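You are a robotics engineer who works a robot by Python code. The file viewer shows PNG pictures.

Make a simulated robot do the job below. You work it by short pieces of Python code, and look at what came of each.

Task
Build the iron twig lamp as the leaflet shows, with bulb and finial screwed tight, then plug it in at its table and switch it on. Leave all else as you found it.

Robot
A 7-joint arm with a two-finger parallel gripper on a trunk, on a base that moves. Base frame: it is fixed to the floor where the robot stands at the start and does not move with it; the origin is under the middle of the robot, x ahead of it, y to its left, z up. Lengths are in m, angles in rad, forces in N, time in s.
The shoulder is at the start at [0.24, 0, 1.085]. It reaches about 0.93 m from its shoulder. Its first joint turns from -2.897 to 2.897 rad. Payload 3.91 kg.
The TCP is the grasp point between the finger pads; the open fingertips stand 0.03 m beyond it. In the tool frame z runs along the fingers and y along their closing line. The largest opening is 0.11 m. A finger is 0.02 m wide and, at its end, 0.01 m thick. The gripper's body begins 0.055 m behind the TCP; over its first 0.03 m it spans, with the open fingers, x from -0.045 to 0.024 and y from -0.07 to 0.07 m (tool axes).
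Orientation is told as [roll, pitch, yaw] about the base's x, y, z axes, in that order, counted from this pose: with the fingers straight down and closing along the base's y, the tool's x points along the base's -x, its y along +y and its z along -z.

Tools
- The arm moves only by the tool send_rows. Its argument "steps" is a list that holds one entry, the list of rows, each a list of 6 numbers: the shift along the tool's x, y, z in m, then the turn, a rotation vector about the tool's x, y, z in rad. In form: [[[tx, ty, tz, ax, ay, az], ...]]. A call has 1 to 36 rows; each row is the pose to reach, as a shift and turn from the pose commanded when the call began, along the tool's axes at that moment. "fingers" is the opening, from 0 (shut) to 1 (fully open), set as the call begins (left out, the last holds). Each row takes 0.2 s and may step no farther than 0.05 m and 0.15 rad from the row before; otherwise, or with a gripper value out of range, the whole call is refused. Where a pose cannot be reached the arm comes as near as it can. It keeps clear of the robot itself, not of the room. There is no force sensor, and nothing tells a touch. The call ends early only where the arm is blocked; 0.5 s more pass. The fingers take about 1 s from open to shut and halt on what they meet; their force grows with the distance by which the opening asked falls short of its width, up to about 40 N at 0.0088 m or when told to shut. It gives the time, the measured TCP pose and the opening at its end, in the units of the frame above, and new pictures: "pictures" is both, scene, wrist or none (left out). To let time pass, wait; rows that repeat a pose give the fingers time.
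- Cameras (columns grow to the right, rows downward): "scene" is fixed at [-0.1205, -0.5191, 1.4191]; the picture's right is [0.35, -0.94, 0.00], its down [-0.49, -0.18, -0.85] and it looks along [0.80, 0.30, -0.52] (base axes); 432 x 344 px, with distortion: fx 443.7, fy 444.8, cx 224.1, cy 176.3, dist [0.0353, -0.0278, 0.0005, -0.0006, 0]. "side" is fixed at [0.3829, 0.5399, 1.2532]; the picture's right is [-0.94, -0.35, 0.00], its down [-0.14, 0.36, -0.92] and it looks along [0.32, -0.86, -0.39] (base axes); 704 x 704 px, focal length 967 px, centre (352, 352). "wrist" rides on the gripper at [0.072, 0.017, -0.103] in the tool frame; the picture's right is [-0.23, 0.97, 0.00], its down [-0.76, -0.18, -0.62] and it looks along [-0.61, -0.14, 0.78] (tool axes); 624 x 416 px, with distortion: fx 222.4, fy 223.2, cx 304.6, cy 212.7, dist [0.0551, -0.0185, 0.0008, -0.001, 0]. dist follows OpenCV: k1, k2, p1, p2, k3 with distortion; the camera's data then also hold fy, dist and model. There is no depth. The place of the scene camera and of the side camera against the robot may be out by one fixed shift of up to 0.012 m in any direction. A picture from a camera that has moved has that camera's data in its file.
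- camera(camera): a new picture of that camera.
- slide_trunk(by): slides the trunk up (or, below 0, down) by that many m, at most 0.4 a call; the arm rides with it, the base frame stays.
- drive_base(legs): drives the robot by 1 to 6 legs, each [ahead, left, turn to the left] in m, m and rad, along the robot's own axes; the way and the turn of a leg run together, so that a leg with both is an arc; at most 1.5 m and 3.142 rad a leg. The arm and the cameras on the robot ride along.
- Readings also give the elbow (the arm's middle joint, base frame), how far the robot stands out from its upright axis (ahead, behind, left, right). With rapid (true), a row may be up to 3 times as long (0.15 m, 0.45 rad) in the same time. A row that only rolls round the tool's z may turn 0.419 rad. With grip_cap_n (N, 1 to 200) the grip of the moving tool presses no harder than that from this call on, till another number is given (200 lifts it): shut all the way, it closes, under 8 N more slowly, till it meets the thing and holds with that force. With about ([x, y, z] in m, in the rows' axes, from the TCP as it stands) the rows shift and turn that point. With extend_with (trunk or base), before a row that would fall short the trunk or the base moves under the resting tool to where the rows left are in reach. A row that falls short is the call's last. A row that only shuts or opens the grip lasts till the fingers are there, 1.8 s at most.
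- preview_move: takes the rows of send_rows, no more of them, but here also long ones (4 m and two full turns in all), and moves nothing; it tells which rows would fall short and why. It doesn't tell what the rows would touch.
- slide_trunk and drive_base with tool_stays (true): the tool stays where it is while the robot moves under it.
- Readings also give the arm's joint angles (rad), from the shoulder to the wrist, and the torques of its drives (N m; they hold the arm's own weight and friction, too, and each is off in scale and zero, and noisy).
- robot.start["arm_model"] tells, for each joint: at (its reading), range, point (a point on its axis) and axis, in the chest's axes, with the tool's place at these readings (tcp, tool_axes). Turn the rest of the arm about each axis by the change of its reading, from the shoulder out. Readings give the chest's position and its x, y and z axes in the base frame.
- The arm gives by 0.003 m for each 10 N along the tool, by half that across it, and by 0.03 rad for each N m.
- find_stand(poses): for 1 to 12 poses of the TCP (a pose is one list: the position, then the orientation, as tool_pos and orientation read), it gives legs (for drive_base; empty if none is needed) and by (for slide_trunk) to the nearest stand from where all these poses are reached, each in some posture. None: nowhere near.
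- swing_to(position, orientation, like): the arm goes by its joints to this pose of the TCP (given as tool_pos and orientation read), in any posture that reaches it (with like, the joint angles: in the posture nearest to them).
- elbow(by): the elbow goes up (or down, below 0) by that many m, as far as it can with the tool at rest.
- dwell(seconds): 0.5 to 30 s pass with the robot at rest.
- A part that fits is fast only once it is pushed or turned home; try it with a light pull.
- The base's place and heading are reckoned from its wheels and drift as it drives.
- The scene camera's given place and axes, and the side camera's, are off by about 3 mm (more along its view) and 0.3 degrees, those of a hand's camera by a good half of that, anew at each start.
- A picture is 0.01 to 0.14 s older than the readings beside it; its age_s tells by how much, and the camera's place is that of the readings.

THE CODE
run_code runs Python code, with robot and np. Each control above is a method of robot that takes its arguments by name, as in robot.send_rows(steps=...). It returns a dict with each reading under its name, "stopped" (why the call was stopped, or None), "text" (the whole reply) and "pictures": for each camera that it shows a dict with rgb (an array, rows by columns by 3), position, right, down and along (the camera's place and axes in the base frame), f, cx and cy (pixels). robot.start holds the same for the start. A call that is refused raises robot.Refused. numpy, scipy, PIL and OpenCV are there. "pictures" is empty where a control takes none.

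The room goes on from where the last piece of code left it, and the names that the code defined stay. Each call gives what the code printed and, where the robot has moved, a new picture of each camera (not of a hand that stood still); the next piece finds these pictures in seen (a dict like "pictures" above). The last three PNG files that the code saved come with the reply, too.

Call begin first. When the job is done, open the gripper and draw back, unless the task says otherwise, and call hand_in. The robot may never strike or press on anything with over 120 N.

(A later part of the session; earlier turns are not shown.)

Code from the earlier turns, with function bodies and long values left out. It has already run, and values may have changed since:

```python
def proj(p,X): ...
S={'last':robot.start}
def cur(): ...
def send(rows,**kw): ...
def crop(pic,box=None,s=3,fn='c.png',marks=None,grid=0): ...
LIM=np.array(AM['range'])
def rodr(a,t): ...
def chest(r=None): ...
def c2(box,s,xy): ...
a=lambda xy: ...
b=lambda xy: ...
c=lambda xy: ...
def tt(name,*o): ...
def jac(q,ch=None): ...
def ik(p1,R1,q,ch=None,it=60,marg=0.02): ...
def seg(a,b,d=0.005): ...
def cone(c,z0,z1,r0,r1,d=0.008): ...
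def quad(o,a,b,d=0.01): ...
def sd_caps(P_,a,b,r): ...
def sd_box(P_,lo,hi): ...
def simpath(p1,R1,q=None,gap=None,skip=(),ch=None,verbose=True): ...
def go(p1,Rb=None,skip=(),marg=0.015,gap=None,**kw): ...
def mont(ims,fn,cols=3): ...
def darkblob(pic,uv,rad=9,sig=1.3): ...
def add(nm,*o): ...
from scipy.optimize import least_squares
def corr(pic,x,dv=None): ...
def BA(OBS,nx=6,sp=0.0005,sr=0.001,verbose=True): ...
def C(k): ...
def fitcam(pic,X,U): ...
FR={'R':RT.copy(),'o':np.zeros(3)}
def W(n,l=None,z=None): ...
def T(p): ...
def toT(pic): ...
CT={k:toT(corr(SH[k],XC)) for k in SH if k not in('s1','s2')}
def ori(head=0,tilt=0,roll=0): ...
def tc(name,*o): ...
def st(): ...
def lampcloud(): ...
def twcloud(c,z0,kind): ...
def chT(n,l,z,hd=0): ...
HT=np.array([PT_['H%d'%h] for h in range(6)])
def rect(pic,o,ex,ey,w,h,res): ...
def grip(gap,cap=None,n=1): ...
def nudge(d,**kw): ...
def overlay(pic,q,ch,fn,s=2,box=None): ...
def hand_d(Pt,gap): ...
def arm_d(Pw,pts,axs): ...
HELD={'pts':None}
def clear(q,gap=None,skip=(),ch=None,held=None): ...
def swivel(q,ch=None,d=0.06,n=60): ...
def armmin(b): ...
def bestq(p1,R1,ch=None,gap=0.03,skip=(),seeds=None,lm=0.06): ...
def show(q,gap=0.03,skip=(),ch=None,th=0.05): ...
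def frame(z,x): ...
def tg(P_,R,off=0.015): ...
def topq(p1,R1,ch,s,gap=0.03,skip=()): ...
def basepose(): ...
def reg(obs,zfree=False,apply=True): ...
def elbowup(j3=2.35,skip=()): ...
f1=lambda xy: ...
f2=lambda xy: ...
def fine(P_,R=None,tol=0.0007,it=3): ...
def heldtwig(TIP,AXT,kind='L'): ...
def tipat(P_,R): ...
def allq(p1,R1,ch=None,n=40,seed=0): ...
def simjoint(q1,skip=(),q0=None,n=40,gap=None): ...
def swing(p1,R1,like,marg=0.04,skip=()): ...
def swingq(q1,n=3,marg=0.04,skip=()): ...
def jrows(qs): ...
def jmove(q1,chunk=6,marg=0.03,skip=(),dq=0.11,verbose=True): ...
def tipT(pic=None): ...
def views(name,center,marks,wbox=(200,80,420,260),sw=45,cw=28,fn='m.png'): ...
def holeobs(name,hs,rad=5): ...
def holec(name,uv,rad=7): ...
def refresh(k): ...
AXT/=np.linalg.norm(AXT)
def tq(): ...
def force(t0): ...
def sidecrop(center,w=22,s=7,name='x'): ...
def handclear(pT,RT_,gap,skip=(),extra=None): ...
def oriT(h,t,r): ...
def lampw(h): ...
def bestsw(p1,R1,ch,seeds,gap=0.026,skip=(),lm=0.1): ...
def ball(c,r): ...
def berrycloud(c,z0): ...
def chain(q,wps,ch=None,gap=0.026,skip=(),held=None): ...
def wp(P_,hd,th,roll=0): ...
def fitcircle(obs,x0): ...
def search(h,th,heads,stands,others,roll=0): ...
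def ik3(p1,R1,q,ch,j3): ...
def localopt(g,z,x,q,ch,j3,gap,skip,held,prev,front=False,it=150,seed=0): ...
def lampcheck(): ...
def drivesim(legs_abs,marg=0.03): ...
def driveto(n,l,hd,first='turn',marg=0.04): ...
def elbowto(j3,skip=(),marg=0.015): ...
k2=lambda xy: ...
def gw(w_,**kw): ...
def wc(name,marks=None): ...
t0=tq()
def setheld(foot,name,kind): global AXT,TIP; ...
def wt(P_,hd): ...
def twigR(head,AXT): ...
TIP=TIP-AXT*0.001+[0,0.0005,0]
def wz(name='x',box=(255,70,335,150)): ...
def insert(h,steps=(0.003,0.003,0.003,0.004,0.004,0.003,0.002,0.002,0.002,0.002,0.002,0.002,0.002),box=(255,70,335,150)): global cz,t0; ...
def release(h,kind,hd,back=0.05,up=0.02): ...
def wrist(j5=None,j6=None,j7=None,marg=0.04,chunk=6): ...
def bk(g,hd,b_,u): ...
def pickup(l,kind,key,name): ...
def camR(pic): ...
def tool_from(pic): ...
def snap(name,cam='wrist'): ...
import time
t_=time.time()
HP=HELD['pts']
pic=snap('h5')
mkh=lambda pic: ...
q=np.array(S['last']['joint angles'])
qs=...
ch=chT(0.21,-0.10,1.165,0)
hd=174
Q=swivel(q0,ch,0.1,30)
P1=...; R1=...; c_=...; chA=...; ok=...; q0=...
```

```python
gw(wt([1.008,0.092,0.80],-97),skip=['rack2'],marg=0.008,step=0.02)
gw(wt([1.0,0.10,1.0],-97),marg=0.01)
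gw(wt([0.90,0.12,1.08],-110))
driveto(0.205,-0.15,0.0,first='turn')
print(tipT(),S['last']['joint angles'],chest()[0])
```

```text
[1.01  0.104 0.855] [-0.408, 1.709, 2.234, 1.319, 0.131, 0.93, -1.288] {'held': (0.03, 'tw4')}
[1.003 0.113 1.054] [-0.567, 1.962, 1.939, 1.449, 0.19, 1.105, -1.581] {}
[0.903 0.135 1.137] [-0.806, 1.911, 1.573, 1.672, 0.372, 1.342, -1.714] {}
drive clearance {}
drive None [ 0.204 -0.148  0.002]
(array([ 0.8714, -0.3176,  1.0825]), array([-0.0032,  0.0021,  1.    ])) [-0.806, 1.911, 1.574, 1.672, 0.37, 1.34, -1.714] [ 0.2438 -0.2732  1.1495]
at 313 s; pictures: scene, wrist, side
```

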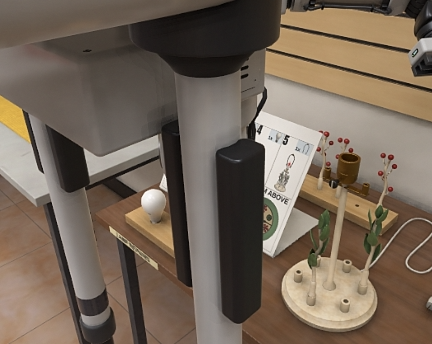

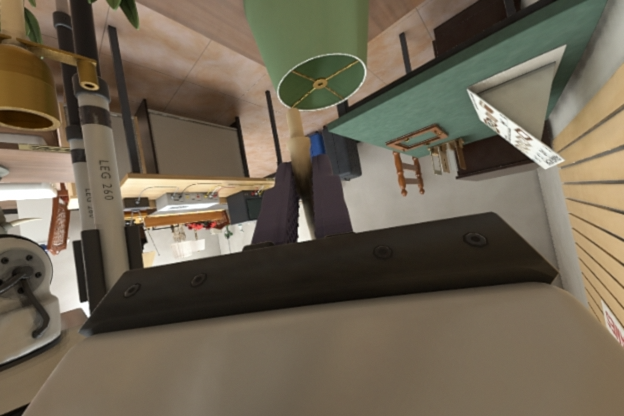

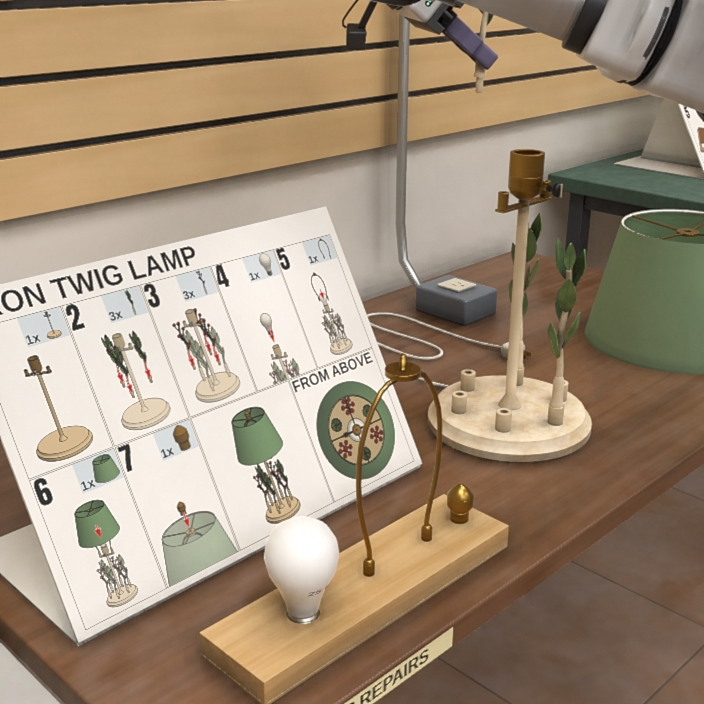

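```python
q=np.array(S['last']['joint angles']);hd=174
qs=chain(q,[wt([0.80,-0.156,1.06],-150),wt([0.785,-0.156,1.0],hd),wt([0.78,-0.156,0.90],hd),wt([0.775,-0.156,0.84],hd),wt([0.775,-0.156,0.78],hd)],gap=0.011,held=HELD['pts'])
```

```text
ok   [ 0.812 -0.149  1.114] [-1.04  1.84  1.55  1.74  0.46  1.82 -1.33] elb [0.65 0.14 1.24] {}
ok   [ 0.798 -0.157  1.054] [-0.81  1.86  1.72  1.76  0.67  1.99 -0.88] elb [0.71 0.08 1.25] {}
ok   [ 0.793 -0.157  0.954] [-0.79  1.71  1.85  1.77  0.84  1.87 -0.84] elb [0.72 0.09 1.19] {'body': (0.034, 'leaflet')}
ok   [ 0.788 -0.157  0.894] [-0.77  1.63  1.94  1.75  0.94  1.81 -0.82] elb [0.73 0.08 1.16] {'body': (0.032, 'leaflet'), 'held': (0.032, 'lamp')}
ok   [ 0.788 -0.157  0.834] [-0.74  1.54  2.02  1.68  1.03  1.75 -0.77] elb [0.73 0.07 1.12] {'body': (0.03, 'leaflet'), 'wrist': (0.022, 'tw1'), 'fore': (0.003, 'leaflet'), 'held': (0.032, 'lamp')}
at 313 s; pictures: none, as the robot has not moved
```

```python
gw(wt([0.80,-0.156,1.06],-150));gw(wt([0.788,-0.156,1.0],hd));elbowto(2.05);gw(wt([0.785,-0.156,0.90],hd));elbowto(2.25)
robot.dwell(seconds=0.5)
pw=snap('i1');HM=np.array([HT[k] for k in range(6)]);u=proj(pw,HM);print(np.round(u,1))
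c_=u.mean(0);crop(pw,(c_[0]-90,max(0,c_[1]-70),c_[0]+90,max(0,c_[1]-70)+140),7,'m.png',u,10)
```

```text
[ 0.812 -0.147  1.112] [-1.037, 1.829, 1.548, 1.737, 0.473, 1.827, -1.325] {}
[ 0.803 -0.16   1.055] [-0.799, 1.862, 1.73, 1.747, 0.67, 1.988, -0.866] {}
elbow by 0.081 min clearance 0.199 [-0.71  2.13  2.01  1.75  0.51  1.83 -0.62]
   None [-0.703, 2.149, 2.021, 1.751, 0.503, 1.819, -0.602]
[ 0.799 -0.156  0.955] [-0.705, 1.902, 2.04, 1.754, 0.707, 1.74, -0.686] {'body': (0.034, 'leaflet')}
elbow by 0.052 min clearance 0.118 [-0.58  2.07  2.26  1.75  0.55  1.62 -0.52]
   None [-0.602, 2.047, 2.229, 1.752, 0.579, 1.632, -0.545]
[[ 345.5 -134.8]
 [ 276.9  -39.3]
 [ 299.6   27.2]
 [ 353.7   31.1]
 [ 413.7  -19.2]
 [ 433.  -109.6]]
at 321 s; pictures: scene, wrist, side, m.png
```

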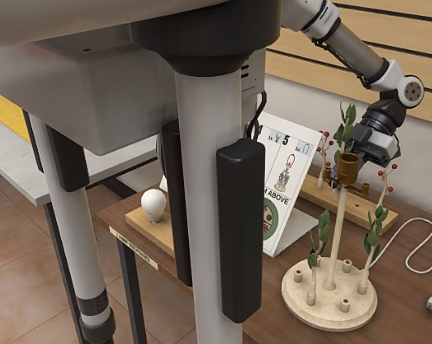

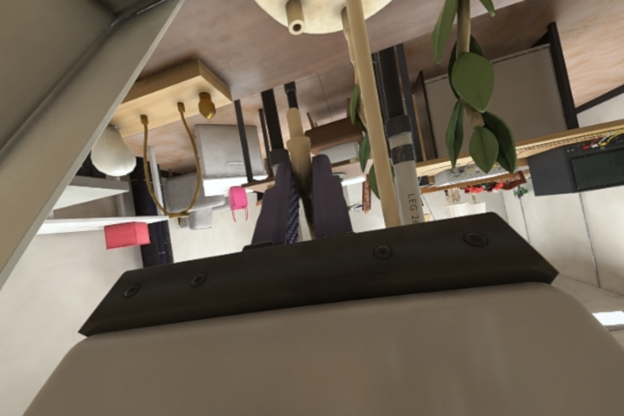

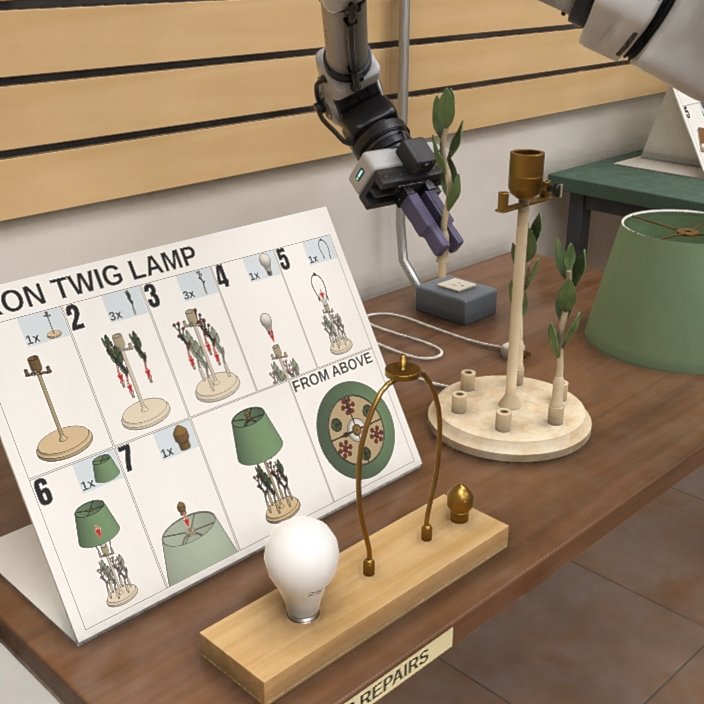

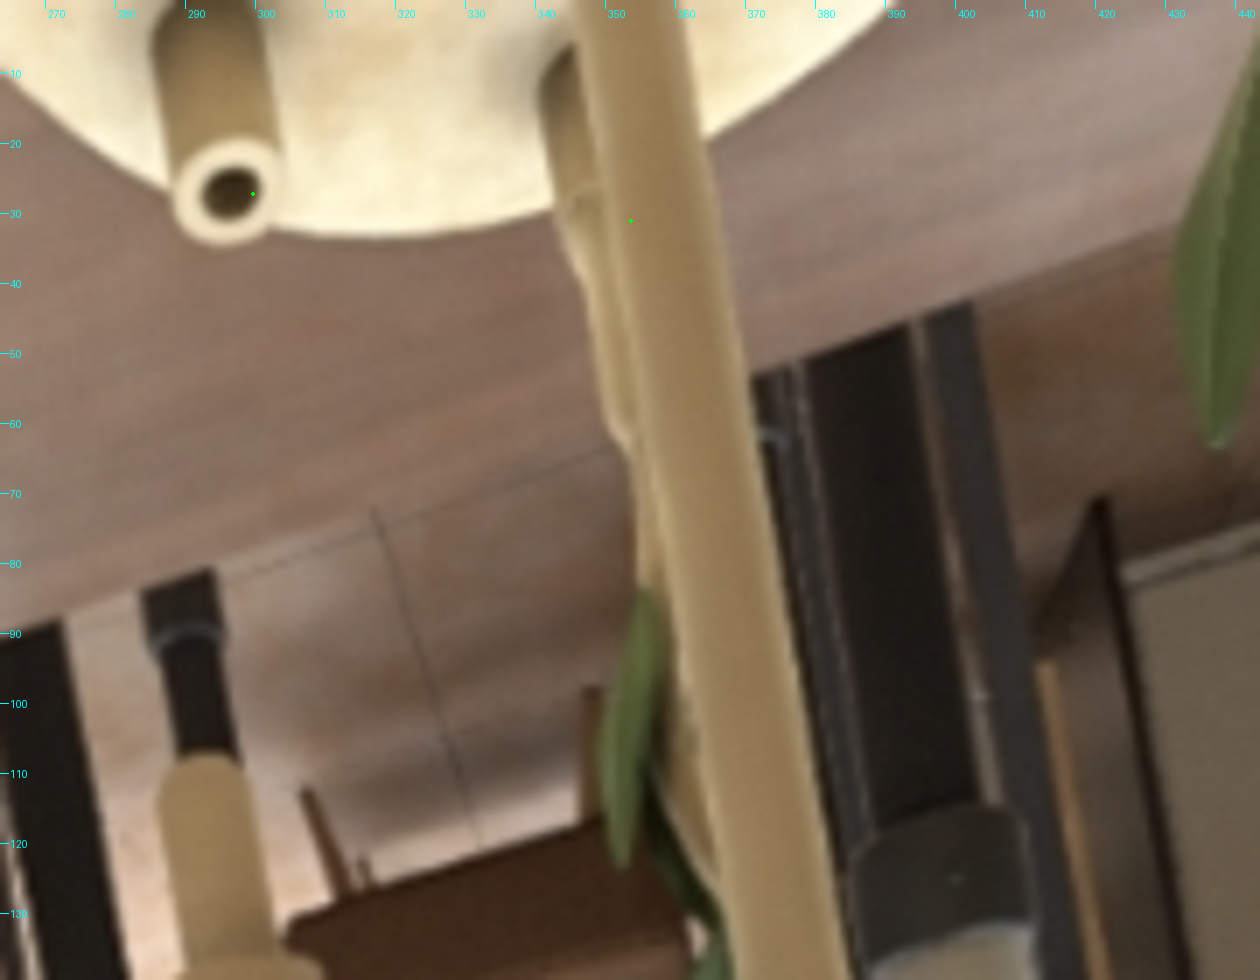

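```python
reg([('i1',HT[2],(296.6,27.0))])
gw(wt([0.778,-0.156,0.85],hd));elbowto(2.42);gw(wt([0.775,-0.156,0.80],hd));elbowto(2.5)
robot.dwell(seconds=0.5)
pw=snap('i2');u=proj(pw,HM);print(np.round(u,1))
crop(pw,(250,20,450,160),6.5,'m.png',u,10)
```

```text
reg mm/mrad [-1.6 -2.9  0.   0. ] res [-0. -0.]
[ 0.789 -0.159  0.905] [-0.672, 1.854, 2.138, 1.752, 0.75, 1.644, -0.654] {'body': (0.034, 'leaflet'), 'held': (0.032, 'lamp')}
elbow by 0.06 min clearance 0.081 [-0.49  2.05  2.42  1.75  0.53  1.49 -0.45]
   None [-0.489, 2.051, 2.424, 1.752, 0.532, 1.487, -0.447]
[ 0.787 -0.158  0.855] [-0.565, 1.861, 2.325, 1.709, 0.71, 1.508, -0.552] {'body': (0.03, 'leaflet'), 'held': (0.031, 'lamp')}
elbow by 0.032 min clearance 0.038 [-0.44  1.96  2.5   1.71  0.56  1.42 -0.43]
   None [-0.475, 1.943, 2.456, 1.71, 0.599, 1.436, -0.459]
[[378.2  12.9]
 [295.1  82.8]
 [313.9 118.7]
 [369.1 115.7]
 [436.5  80.9]
 [471.8  20.5]]
at 324 s; pictures: scene, wrist, side, m.png
```

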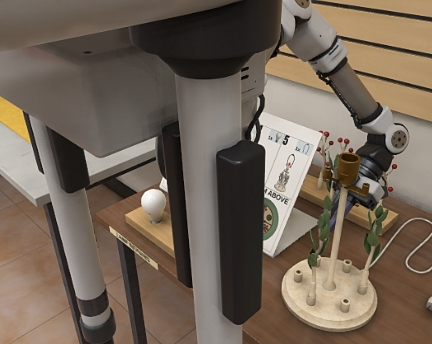

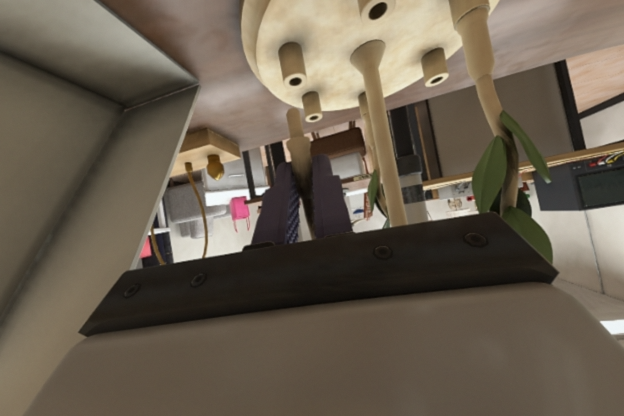

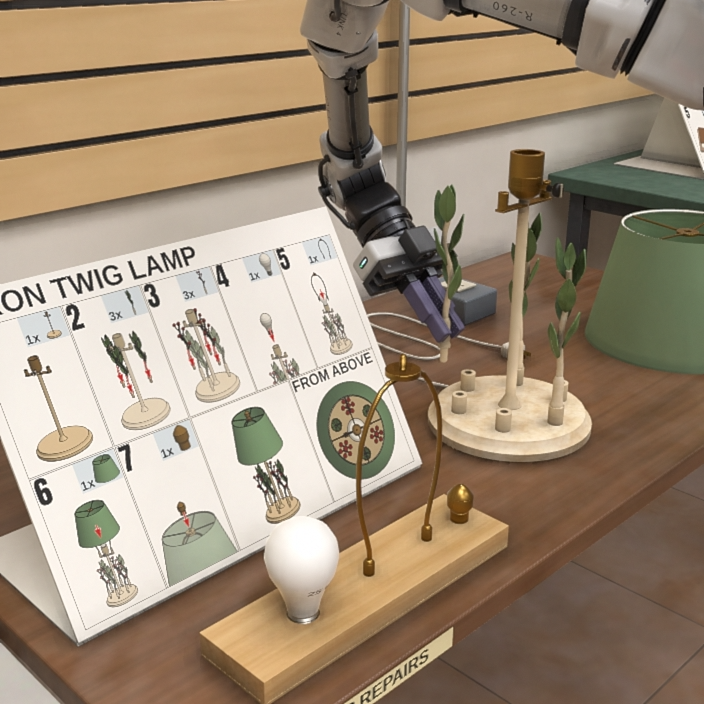

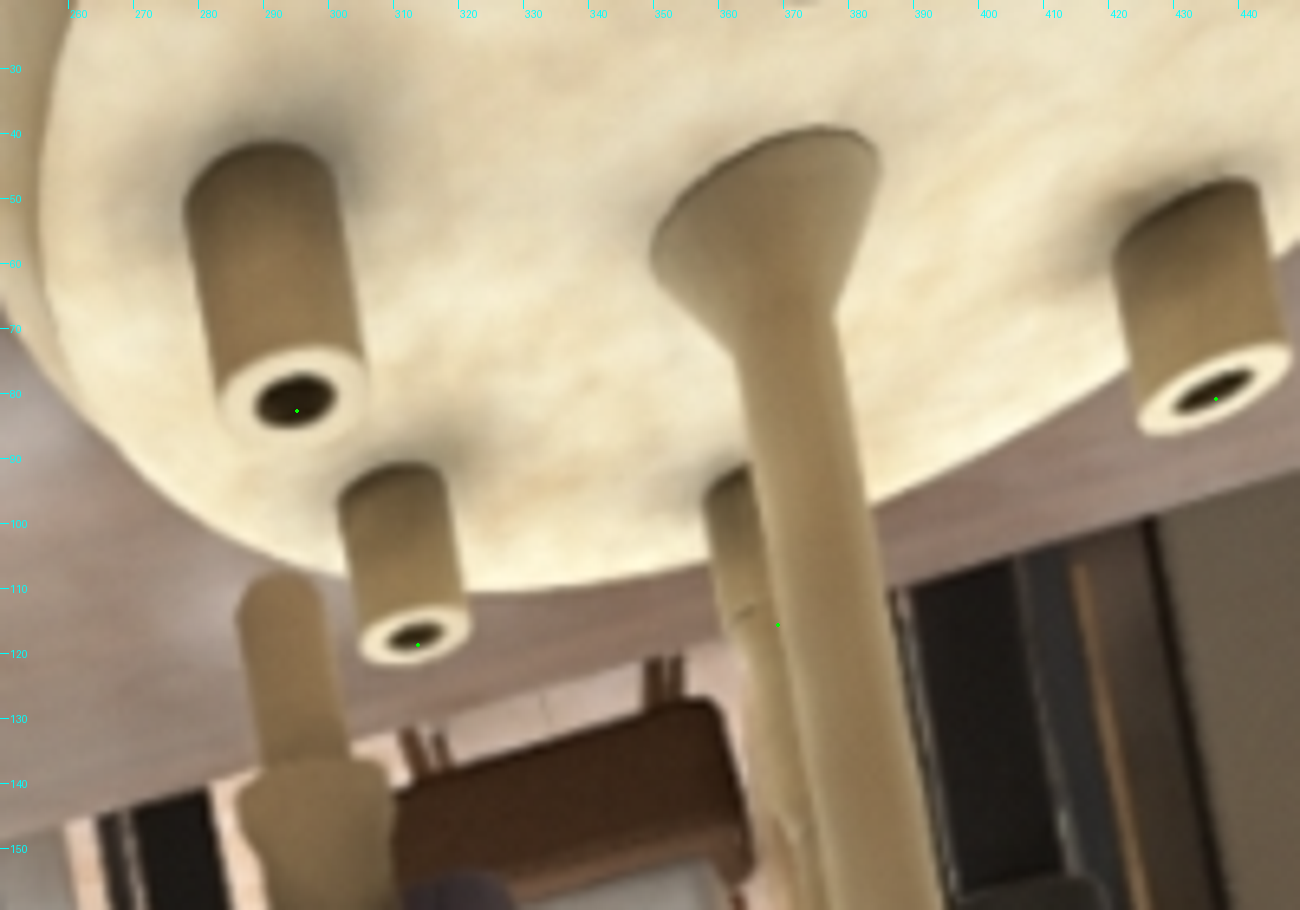

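```python
def dark(pic,uv,r=7):
    """centre of the dark hole nearest to uv"""
    from scipy import ndimage as ni
    g=pic['rgb'].astype(float).mean(2);x0,y0=int(round(uv[0])),int(round(uv[1]));a=g[max(0,y0-r):y0+r+1,max(0,x0-r):x0+r+1]
    lo=a.min();hi=np.percentile(a,90);m=a<lo+0.35*(hi-lo);L,n=ni.label(m);j=L[np.unravel_index(a.argmin(),a.shape)];m=ni.binary_dilation(L==j)
    w=np.clip((lo+0.6*(hi-lo)-a),0,0.4*(hi-lo))*m;Y,X=np.mgrid[:a.shape[0],:a.shape[1]]
    return np.array([(w*X).sum()/w.sum()+max(0,x0-r),(w*Y).sum()/w.sum()+max(0,y0-r)])
def relfit(name,hs,r=8):
    """offset of the lamp's holes against the model in this picture (true = believed + d)"""
    pic=CT[name];uv=[dark(pic,proj(pic,HT[h]),r) for h in hs]
    f=lambda d:np.r_[np.ravel([proj(pic,HT[h]+d)-u for h,u in zip(hs,uv)])/0.3,d/0.004]
    s=least_squares(f,np.zeros(3),x_scale=0.001,loss='soft_l1');print('holes',np.round(uv,1).tolist(),'d mm',np.round(s.x*1000,1),'res',np.round(s.fun[:-3]*0.3,1));return s.x,uv
d,uv=relfit('i2',[0,1,2,4],9)
reg([('i2',HT[h],u) for h,u in zip([0,1,2,4],uv)])
gw(wt([0.770,-0.156,0.777],hd));gw(wt(HT[1]+[0,0,0.007],hd),marg=0.01,step=0.012);robot.dwell(seconds=0.5)
pw=snap('i3');d,uv=relfit('i3',[0,2,4],8);tp=tipT(pw)[0];print('tip-hole',np.round((tp-HT[1]-d)*1000,1),tipT(pw)[1])
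views('i3',HT[1],np.array([HT[1]+d,tp]),wbox=(255,70,335,150),sw=30,cw=20)
```

```text
holes [[377.2, 10.8], [294.9, 81.2], [313.5, 117.5], [436.2, 79.7]] d mm [-0.2  0.1 -1.4] res [ 0.2  0.  -0.2 -0.   0.1  0.1 -0.3 -0. ]
reg mm/mrad [-1.5 -0.4  0.  -1.6] res [ 0.3 -0.2 -0.9  0.6 -0.2  0.8  0.5  0.3]
[ 0.783 -0.156  0.832] [-0.489, 1.862, 2.443, 1.677, 0.654, 1.435, -0.492] {'body': (0.03, 'leaflet'), 'wrist': (0.023, 'tw1'), 'fore': (0.021, 'tw1'), 'held': (0.03, 'lamp')}
[ 0.764 -0.157  0.829] [-0.548, 1.848, 2.389, 1.751, 0.71, 1.426, -0.557] {'body': (0.022, 'T5'), 'held': (0.016, 'lamp')}
holes [[396.0, 26.1], [313.8, 135.2], [451.1, 97.4]] d mm [-0.7  0.1 -0.1] res [-0.2  0.1  0.1  0.1  1.  -0.5]
tip-hole [1.8 1.2 6.9] [ 0.0024 -0.0027  1.    ]
(np.float64(430.0), np.float64(363.0), np.float64(490.0), np.float64(423.0)) 10.5
(np.float64(296.0), np.float64(236.0), np.float64(336.0), np.float64(276.0)) 15.75
at 326 s; pictures: scene, wrist, side, m.png
```

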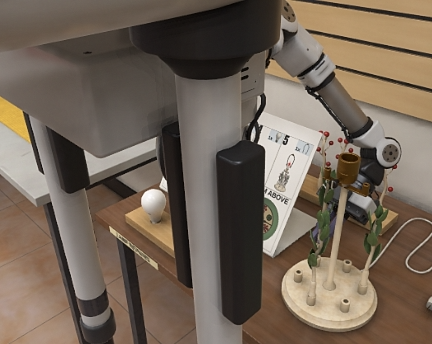

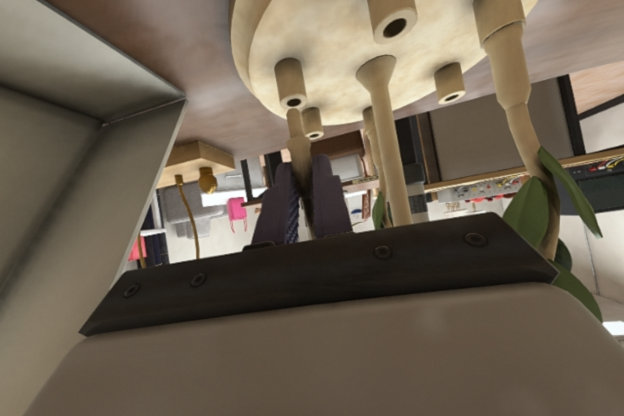

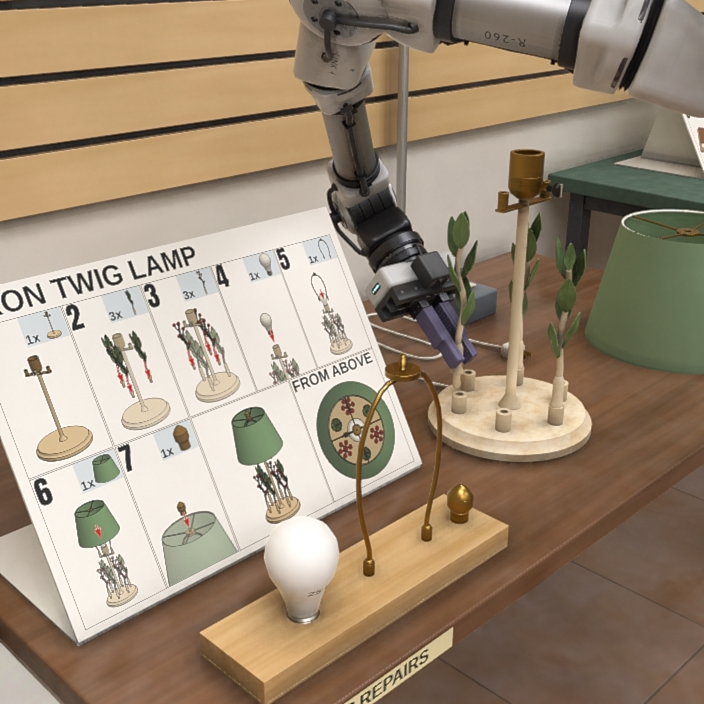

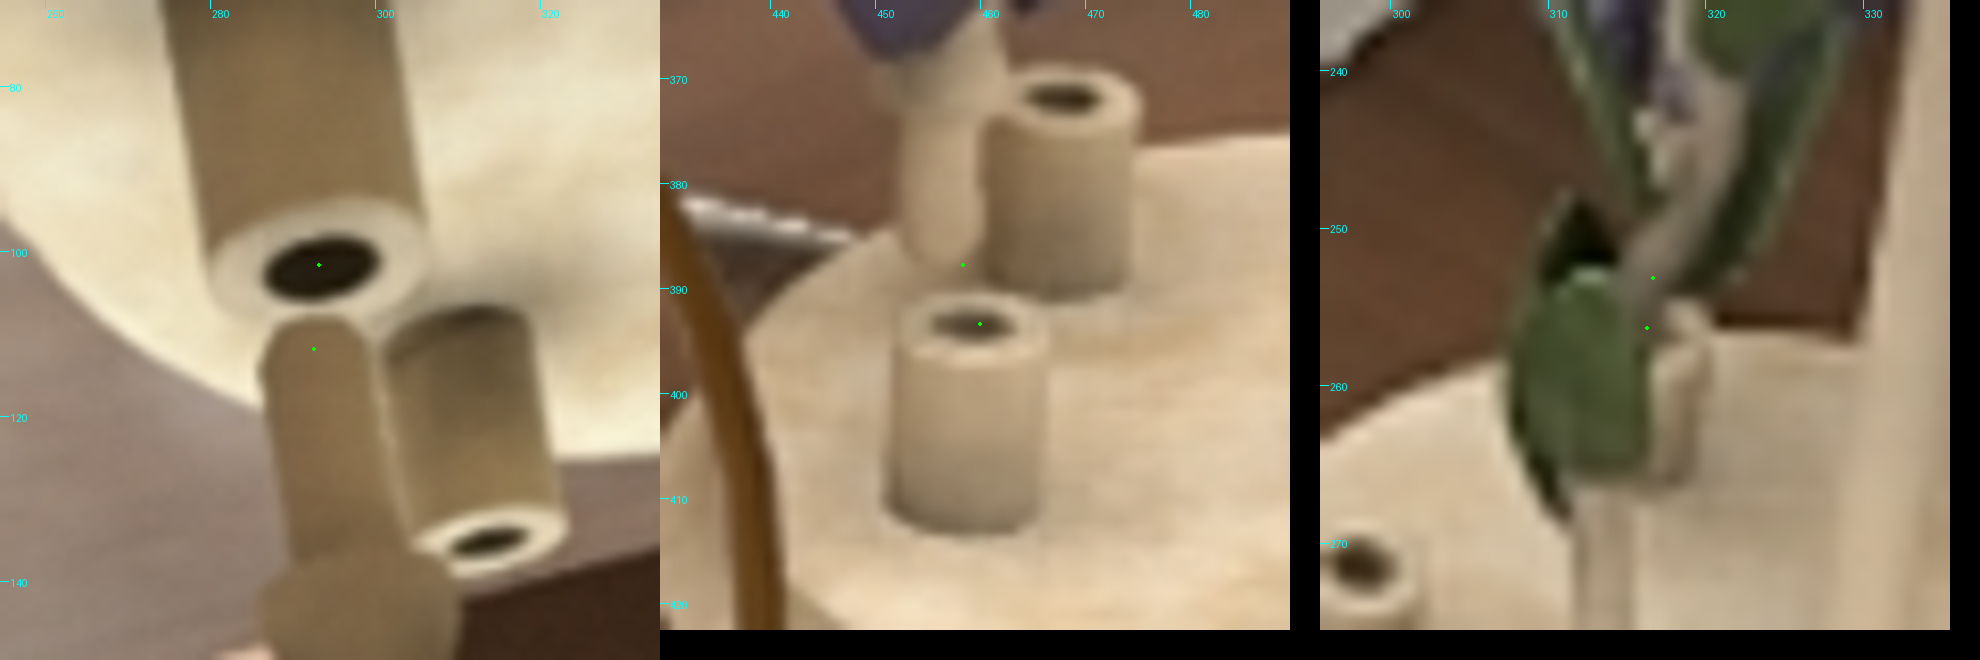

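```python
nudge([-0.0035,-0.0012,-0.003]);robot.dwell(seconds=0.5)
pw=snap('i4');d,uv=relfit('i4',[0,2,4],8);tp=tipT(pw)[0];print('tip-hole',np.round((tp-HT[1]-d)*1000,1),tipT(pw)[1])
views('i4',HT[1],np.array([HT[1]+d,tp]),wbox=(255,70,335,150),sw=30,cw=20)
```

```text
holes [[395.0, 26.2], [312.7, 137.9], [452.5, 99.7]] d mm [-0.2 -0.4  1.8] res [-0.   0.3 -0.9 -0.2  0.6 -0.8]
tip-hole [-2.9 -0.4  3.6] [ 0.0027 -0.003   1.    ]
(np.float64(430.0), np.float64(363.0), np.float64(490.0), np.float64(423.0)) 10.5
(np.float64(296.0), np.float64(236.0), np.float64(336.0), np.float64(276.0)) 15.75
at 327 s; pictures: scene, wrist, side, m.png
```

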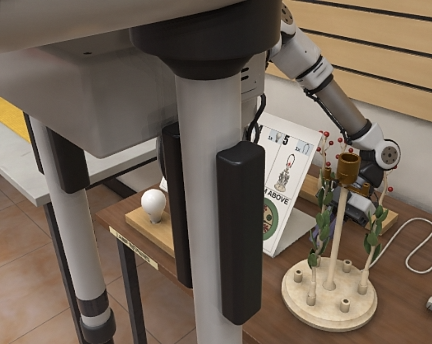

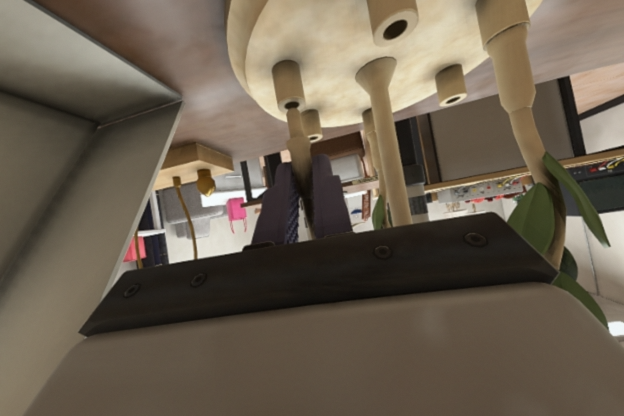

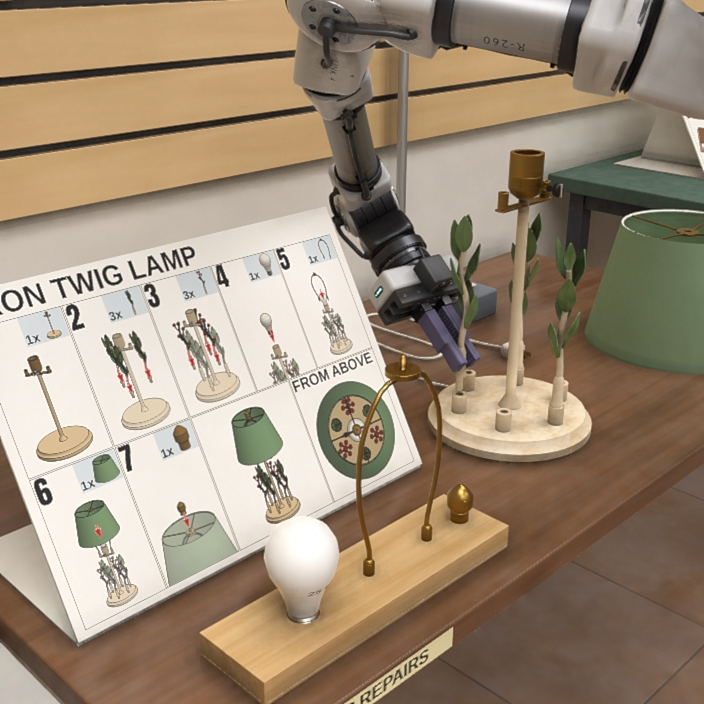

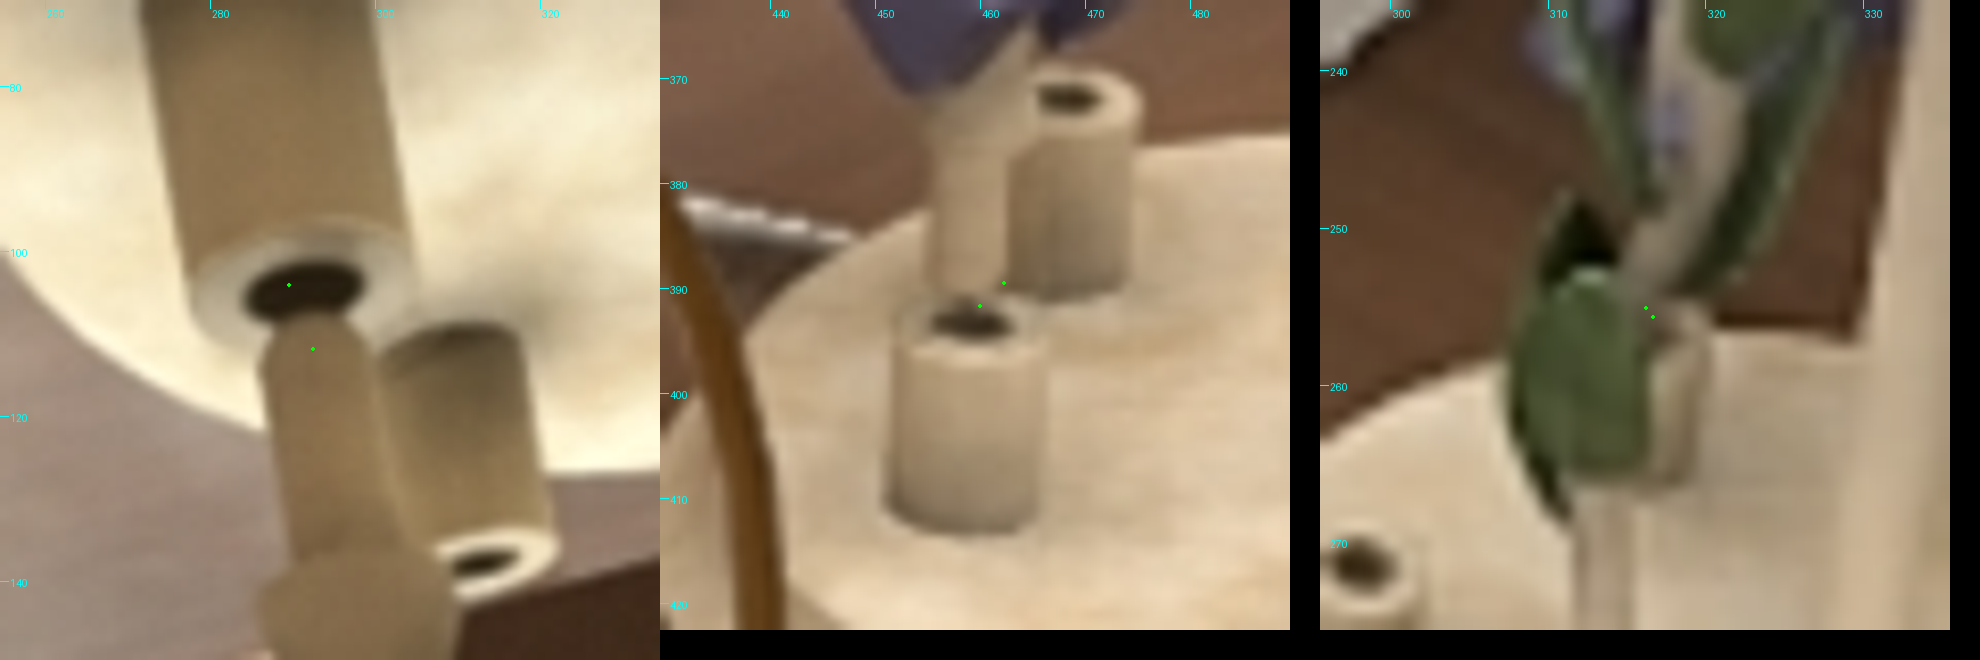

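```python
nudge([-0.0003,0,0]);ok=insert(1);print(ok)
```

```text
0.003 [-0.0012 -0.0005  0.0008] [-1.3  0.9 -1. ]
0.006 [-0.0012 -0.0005  0.0011] [-0.9  1.   7.6]
HELD UP
False
at 329 s; pictures: scene, wrist, side, m.png
```

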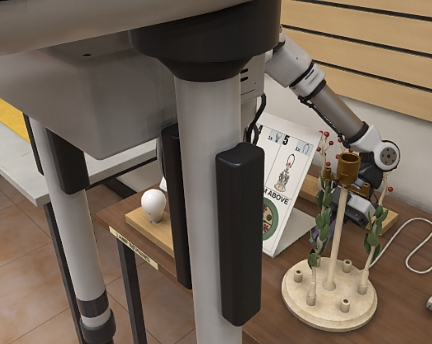

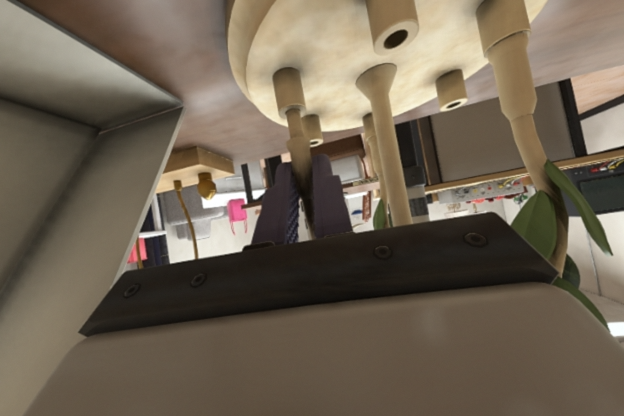

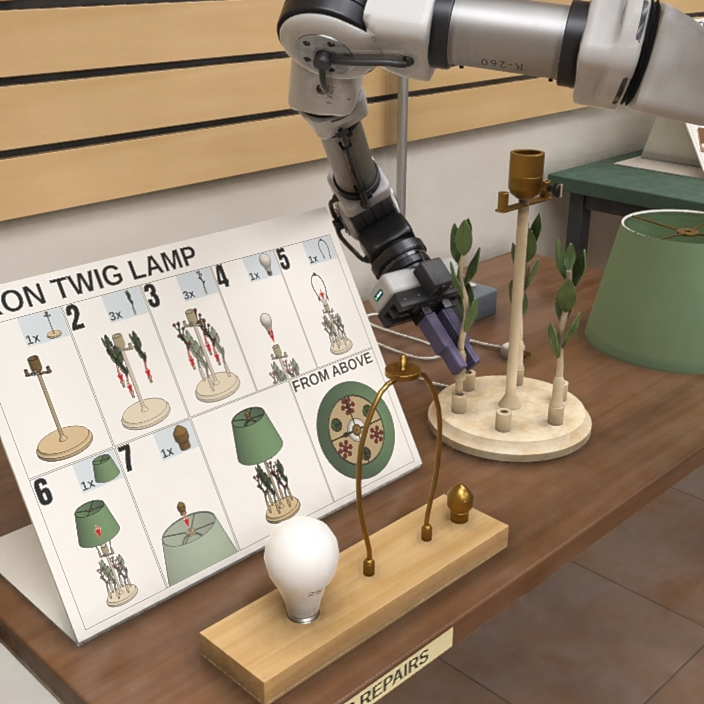

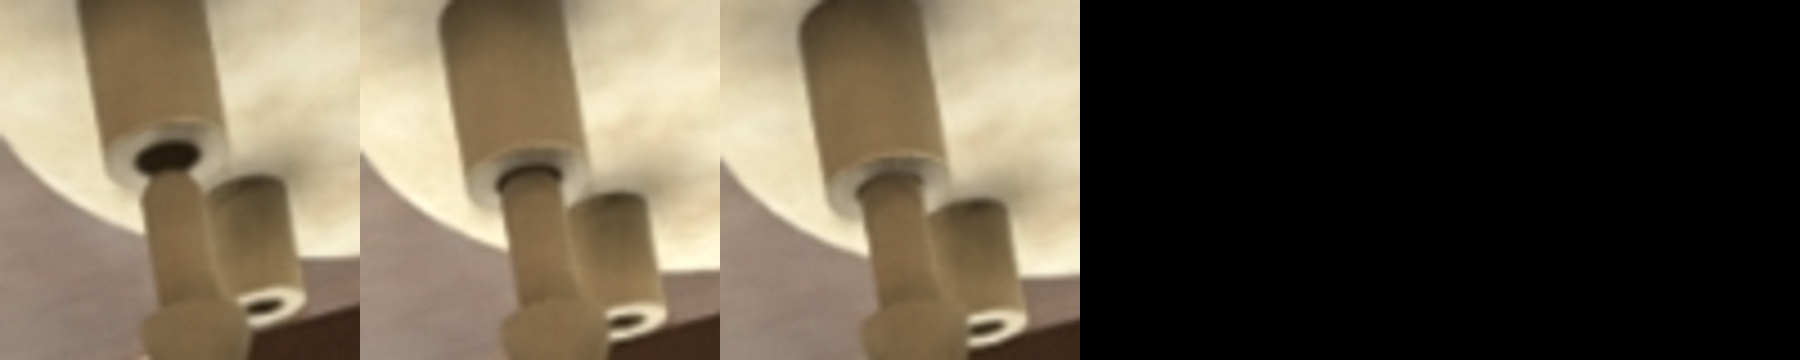

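```python
q=np.array(S['last']['joint angles']);print(q,clear(q),chest()[0],force(t0))
views('i5',HT[1],np.array([HT[1]]),wbox=(265,85,325,145),sw=20,cw=20)
```

```text
[-0.616  1.772  2.295  1.756  0.805  1.482 -0.63 ] {'finger': (0.034, 'lamp'), 'body': (0.019, 'T5'), 'cam': (0.08, 'tw1'), 'wrist': (0.038, 'tw1'), 'upper': (0.177, 'lamp'), 'elbow': (0.178, 'leaflet'), 'fore': (0.026, 'leaflet'), 'held': (0.02, 'lamp')} [ 0.2423 -0.2742  1.1458] (array([-0.9,  1. ,  7.6]), array([0.08, 0.02, 0.06]))
(np.float64(440.0), np.float64(373.0), np.float64(480.0), np.float64(413.0)) 15.75
(np.float64(296.0), np.float64(236.0), np.float64(336.0), np.float64(276.0)) 15.75
at 329 s; pictures: m.png
```

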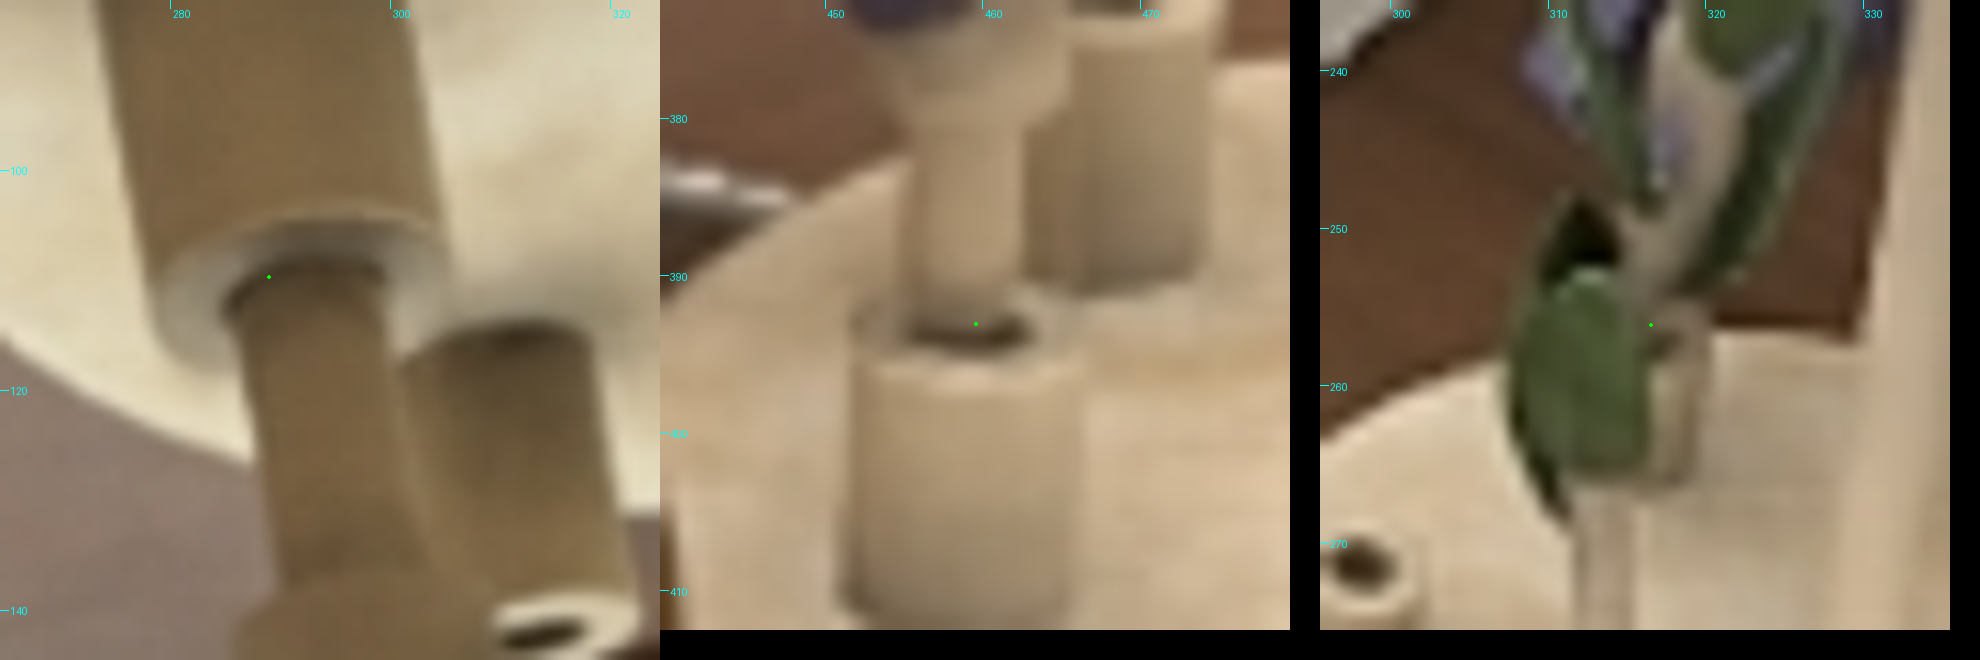

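```python
def rowsT(ds):
    p,R=cur();return [list(map(float,np.r_[R.T@(FR['R']@np.array(d,float)),0,0,0])) for d in ds]
def wiggle(r=0.0012,dz=0,n=8,a0=0):
    ds=[[r*np.cos(a),r*np.sin(a),dz] for a in a0+np.linspace(0,2*np.pi,n+1)]+[[0,0,dz]];return send(rowsT(ds))
im0=wz();wiggle(0.0013,a0=np.pi);print(tipT()[0]-HT[1],force(t0)[0],S['last']['joint angles'],clear(np.array(S['last']['joint angles']))['fore']);mont([im0,wz()],'m.png',2)
```

```text
[-0.0011 -0.0004  0.0009] [0.1 0.2 8.6] [-0.653, 1.723, 2.248, 1.754, 0.86, 1.513, -0.667] (0.019, 'leaflet')
at 332 s; pictures: scene, wrist, side, m.png
```

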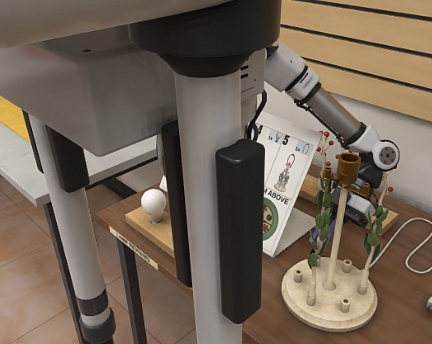

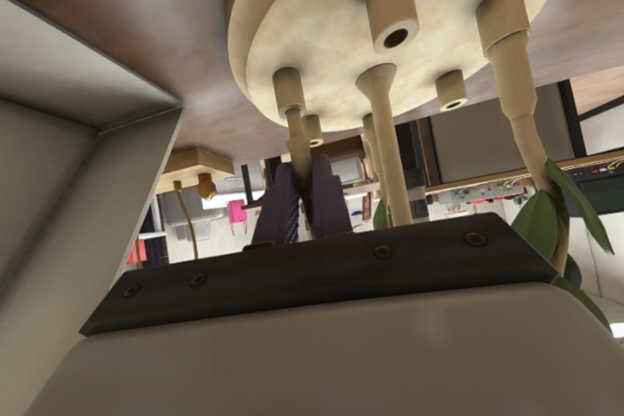

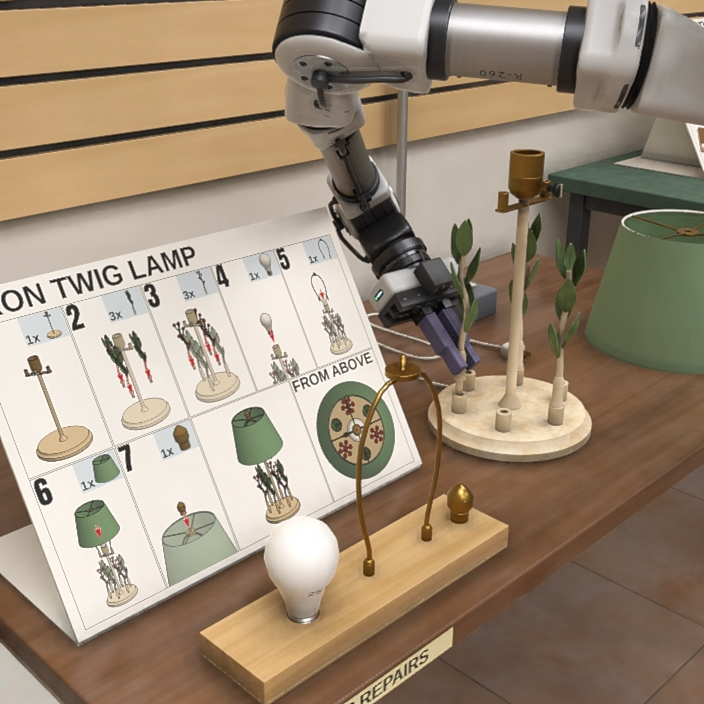

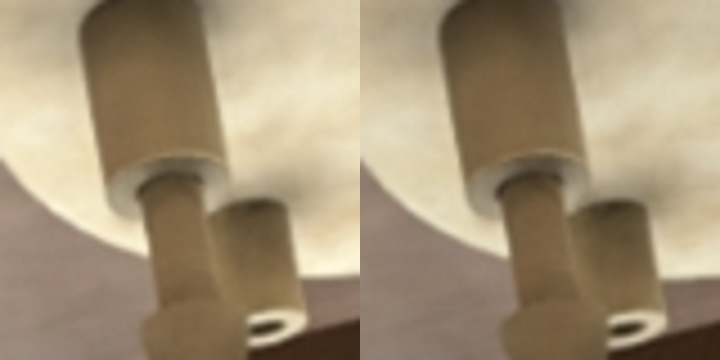

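```python
nudge([0,0,0.005]);elbowto(2.5);nudge([-0.0009,0.0004,0]);robot.dwell(seconds=0.5)
print(S['last']['joint angles'])
views('i6',HT[1],np.array([HT[1]]),wbox=(265,85,325,145),sw=20,cw=20)
```

```text
elbow by 0.054 min clearance 0.02 [-0.48  1.9   2.49  1.76  0.63  1.35 -0.49]
   None [-0.49, 1.887, 2.473, 1.761, 0.649, 1.358, -0.501]
[-0.508, 1.869, 2.454, 1.759, 0.672, 1.368, -0.517]
(np.float64(440.0), np.float64(373.0), np.float64(480.0), np.float64(413.0)) 15.75
(np.float64(296.0), np.float64(236.0), np.float64(336.0), np.float64(276.0)) 15.75
at 334 s; pictures: scene, wrist, side, m.png
```

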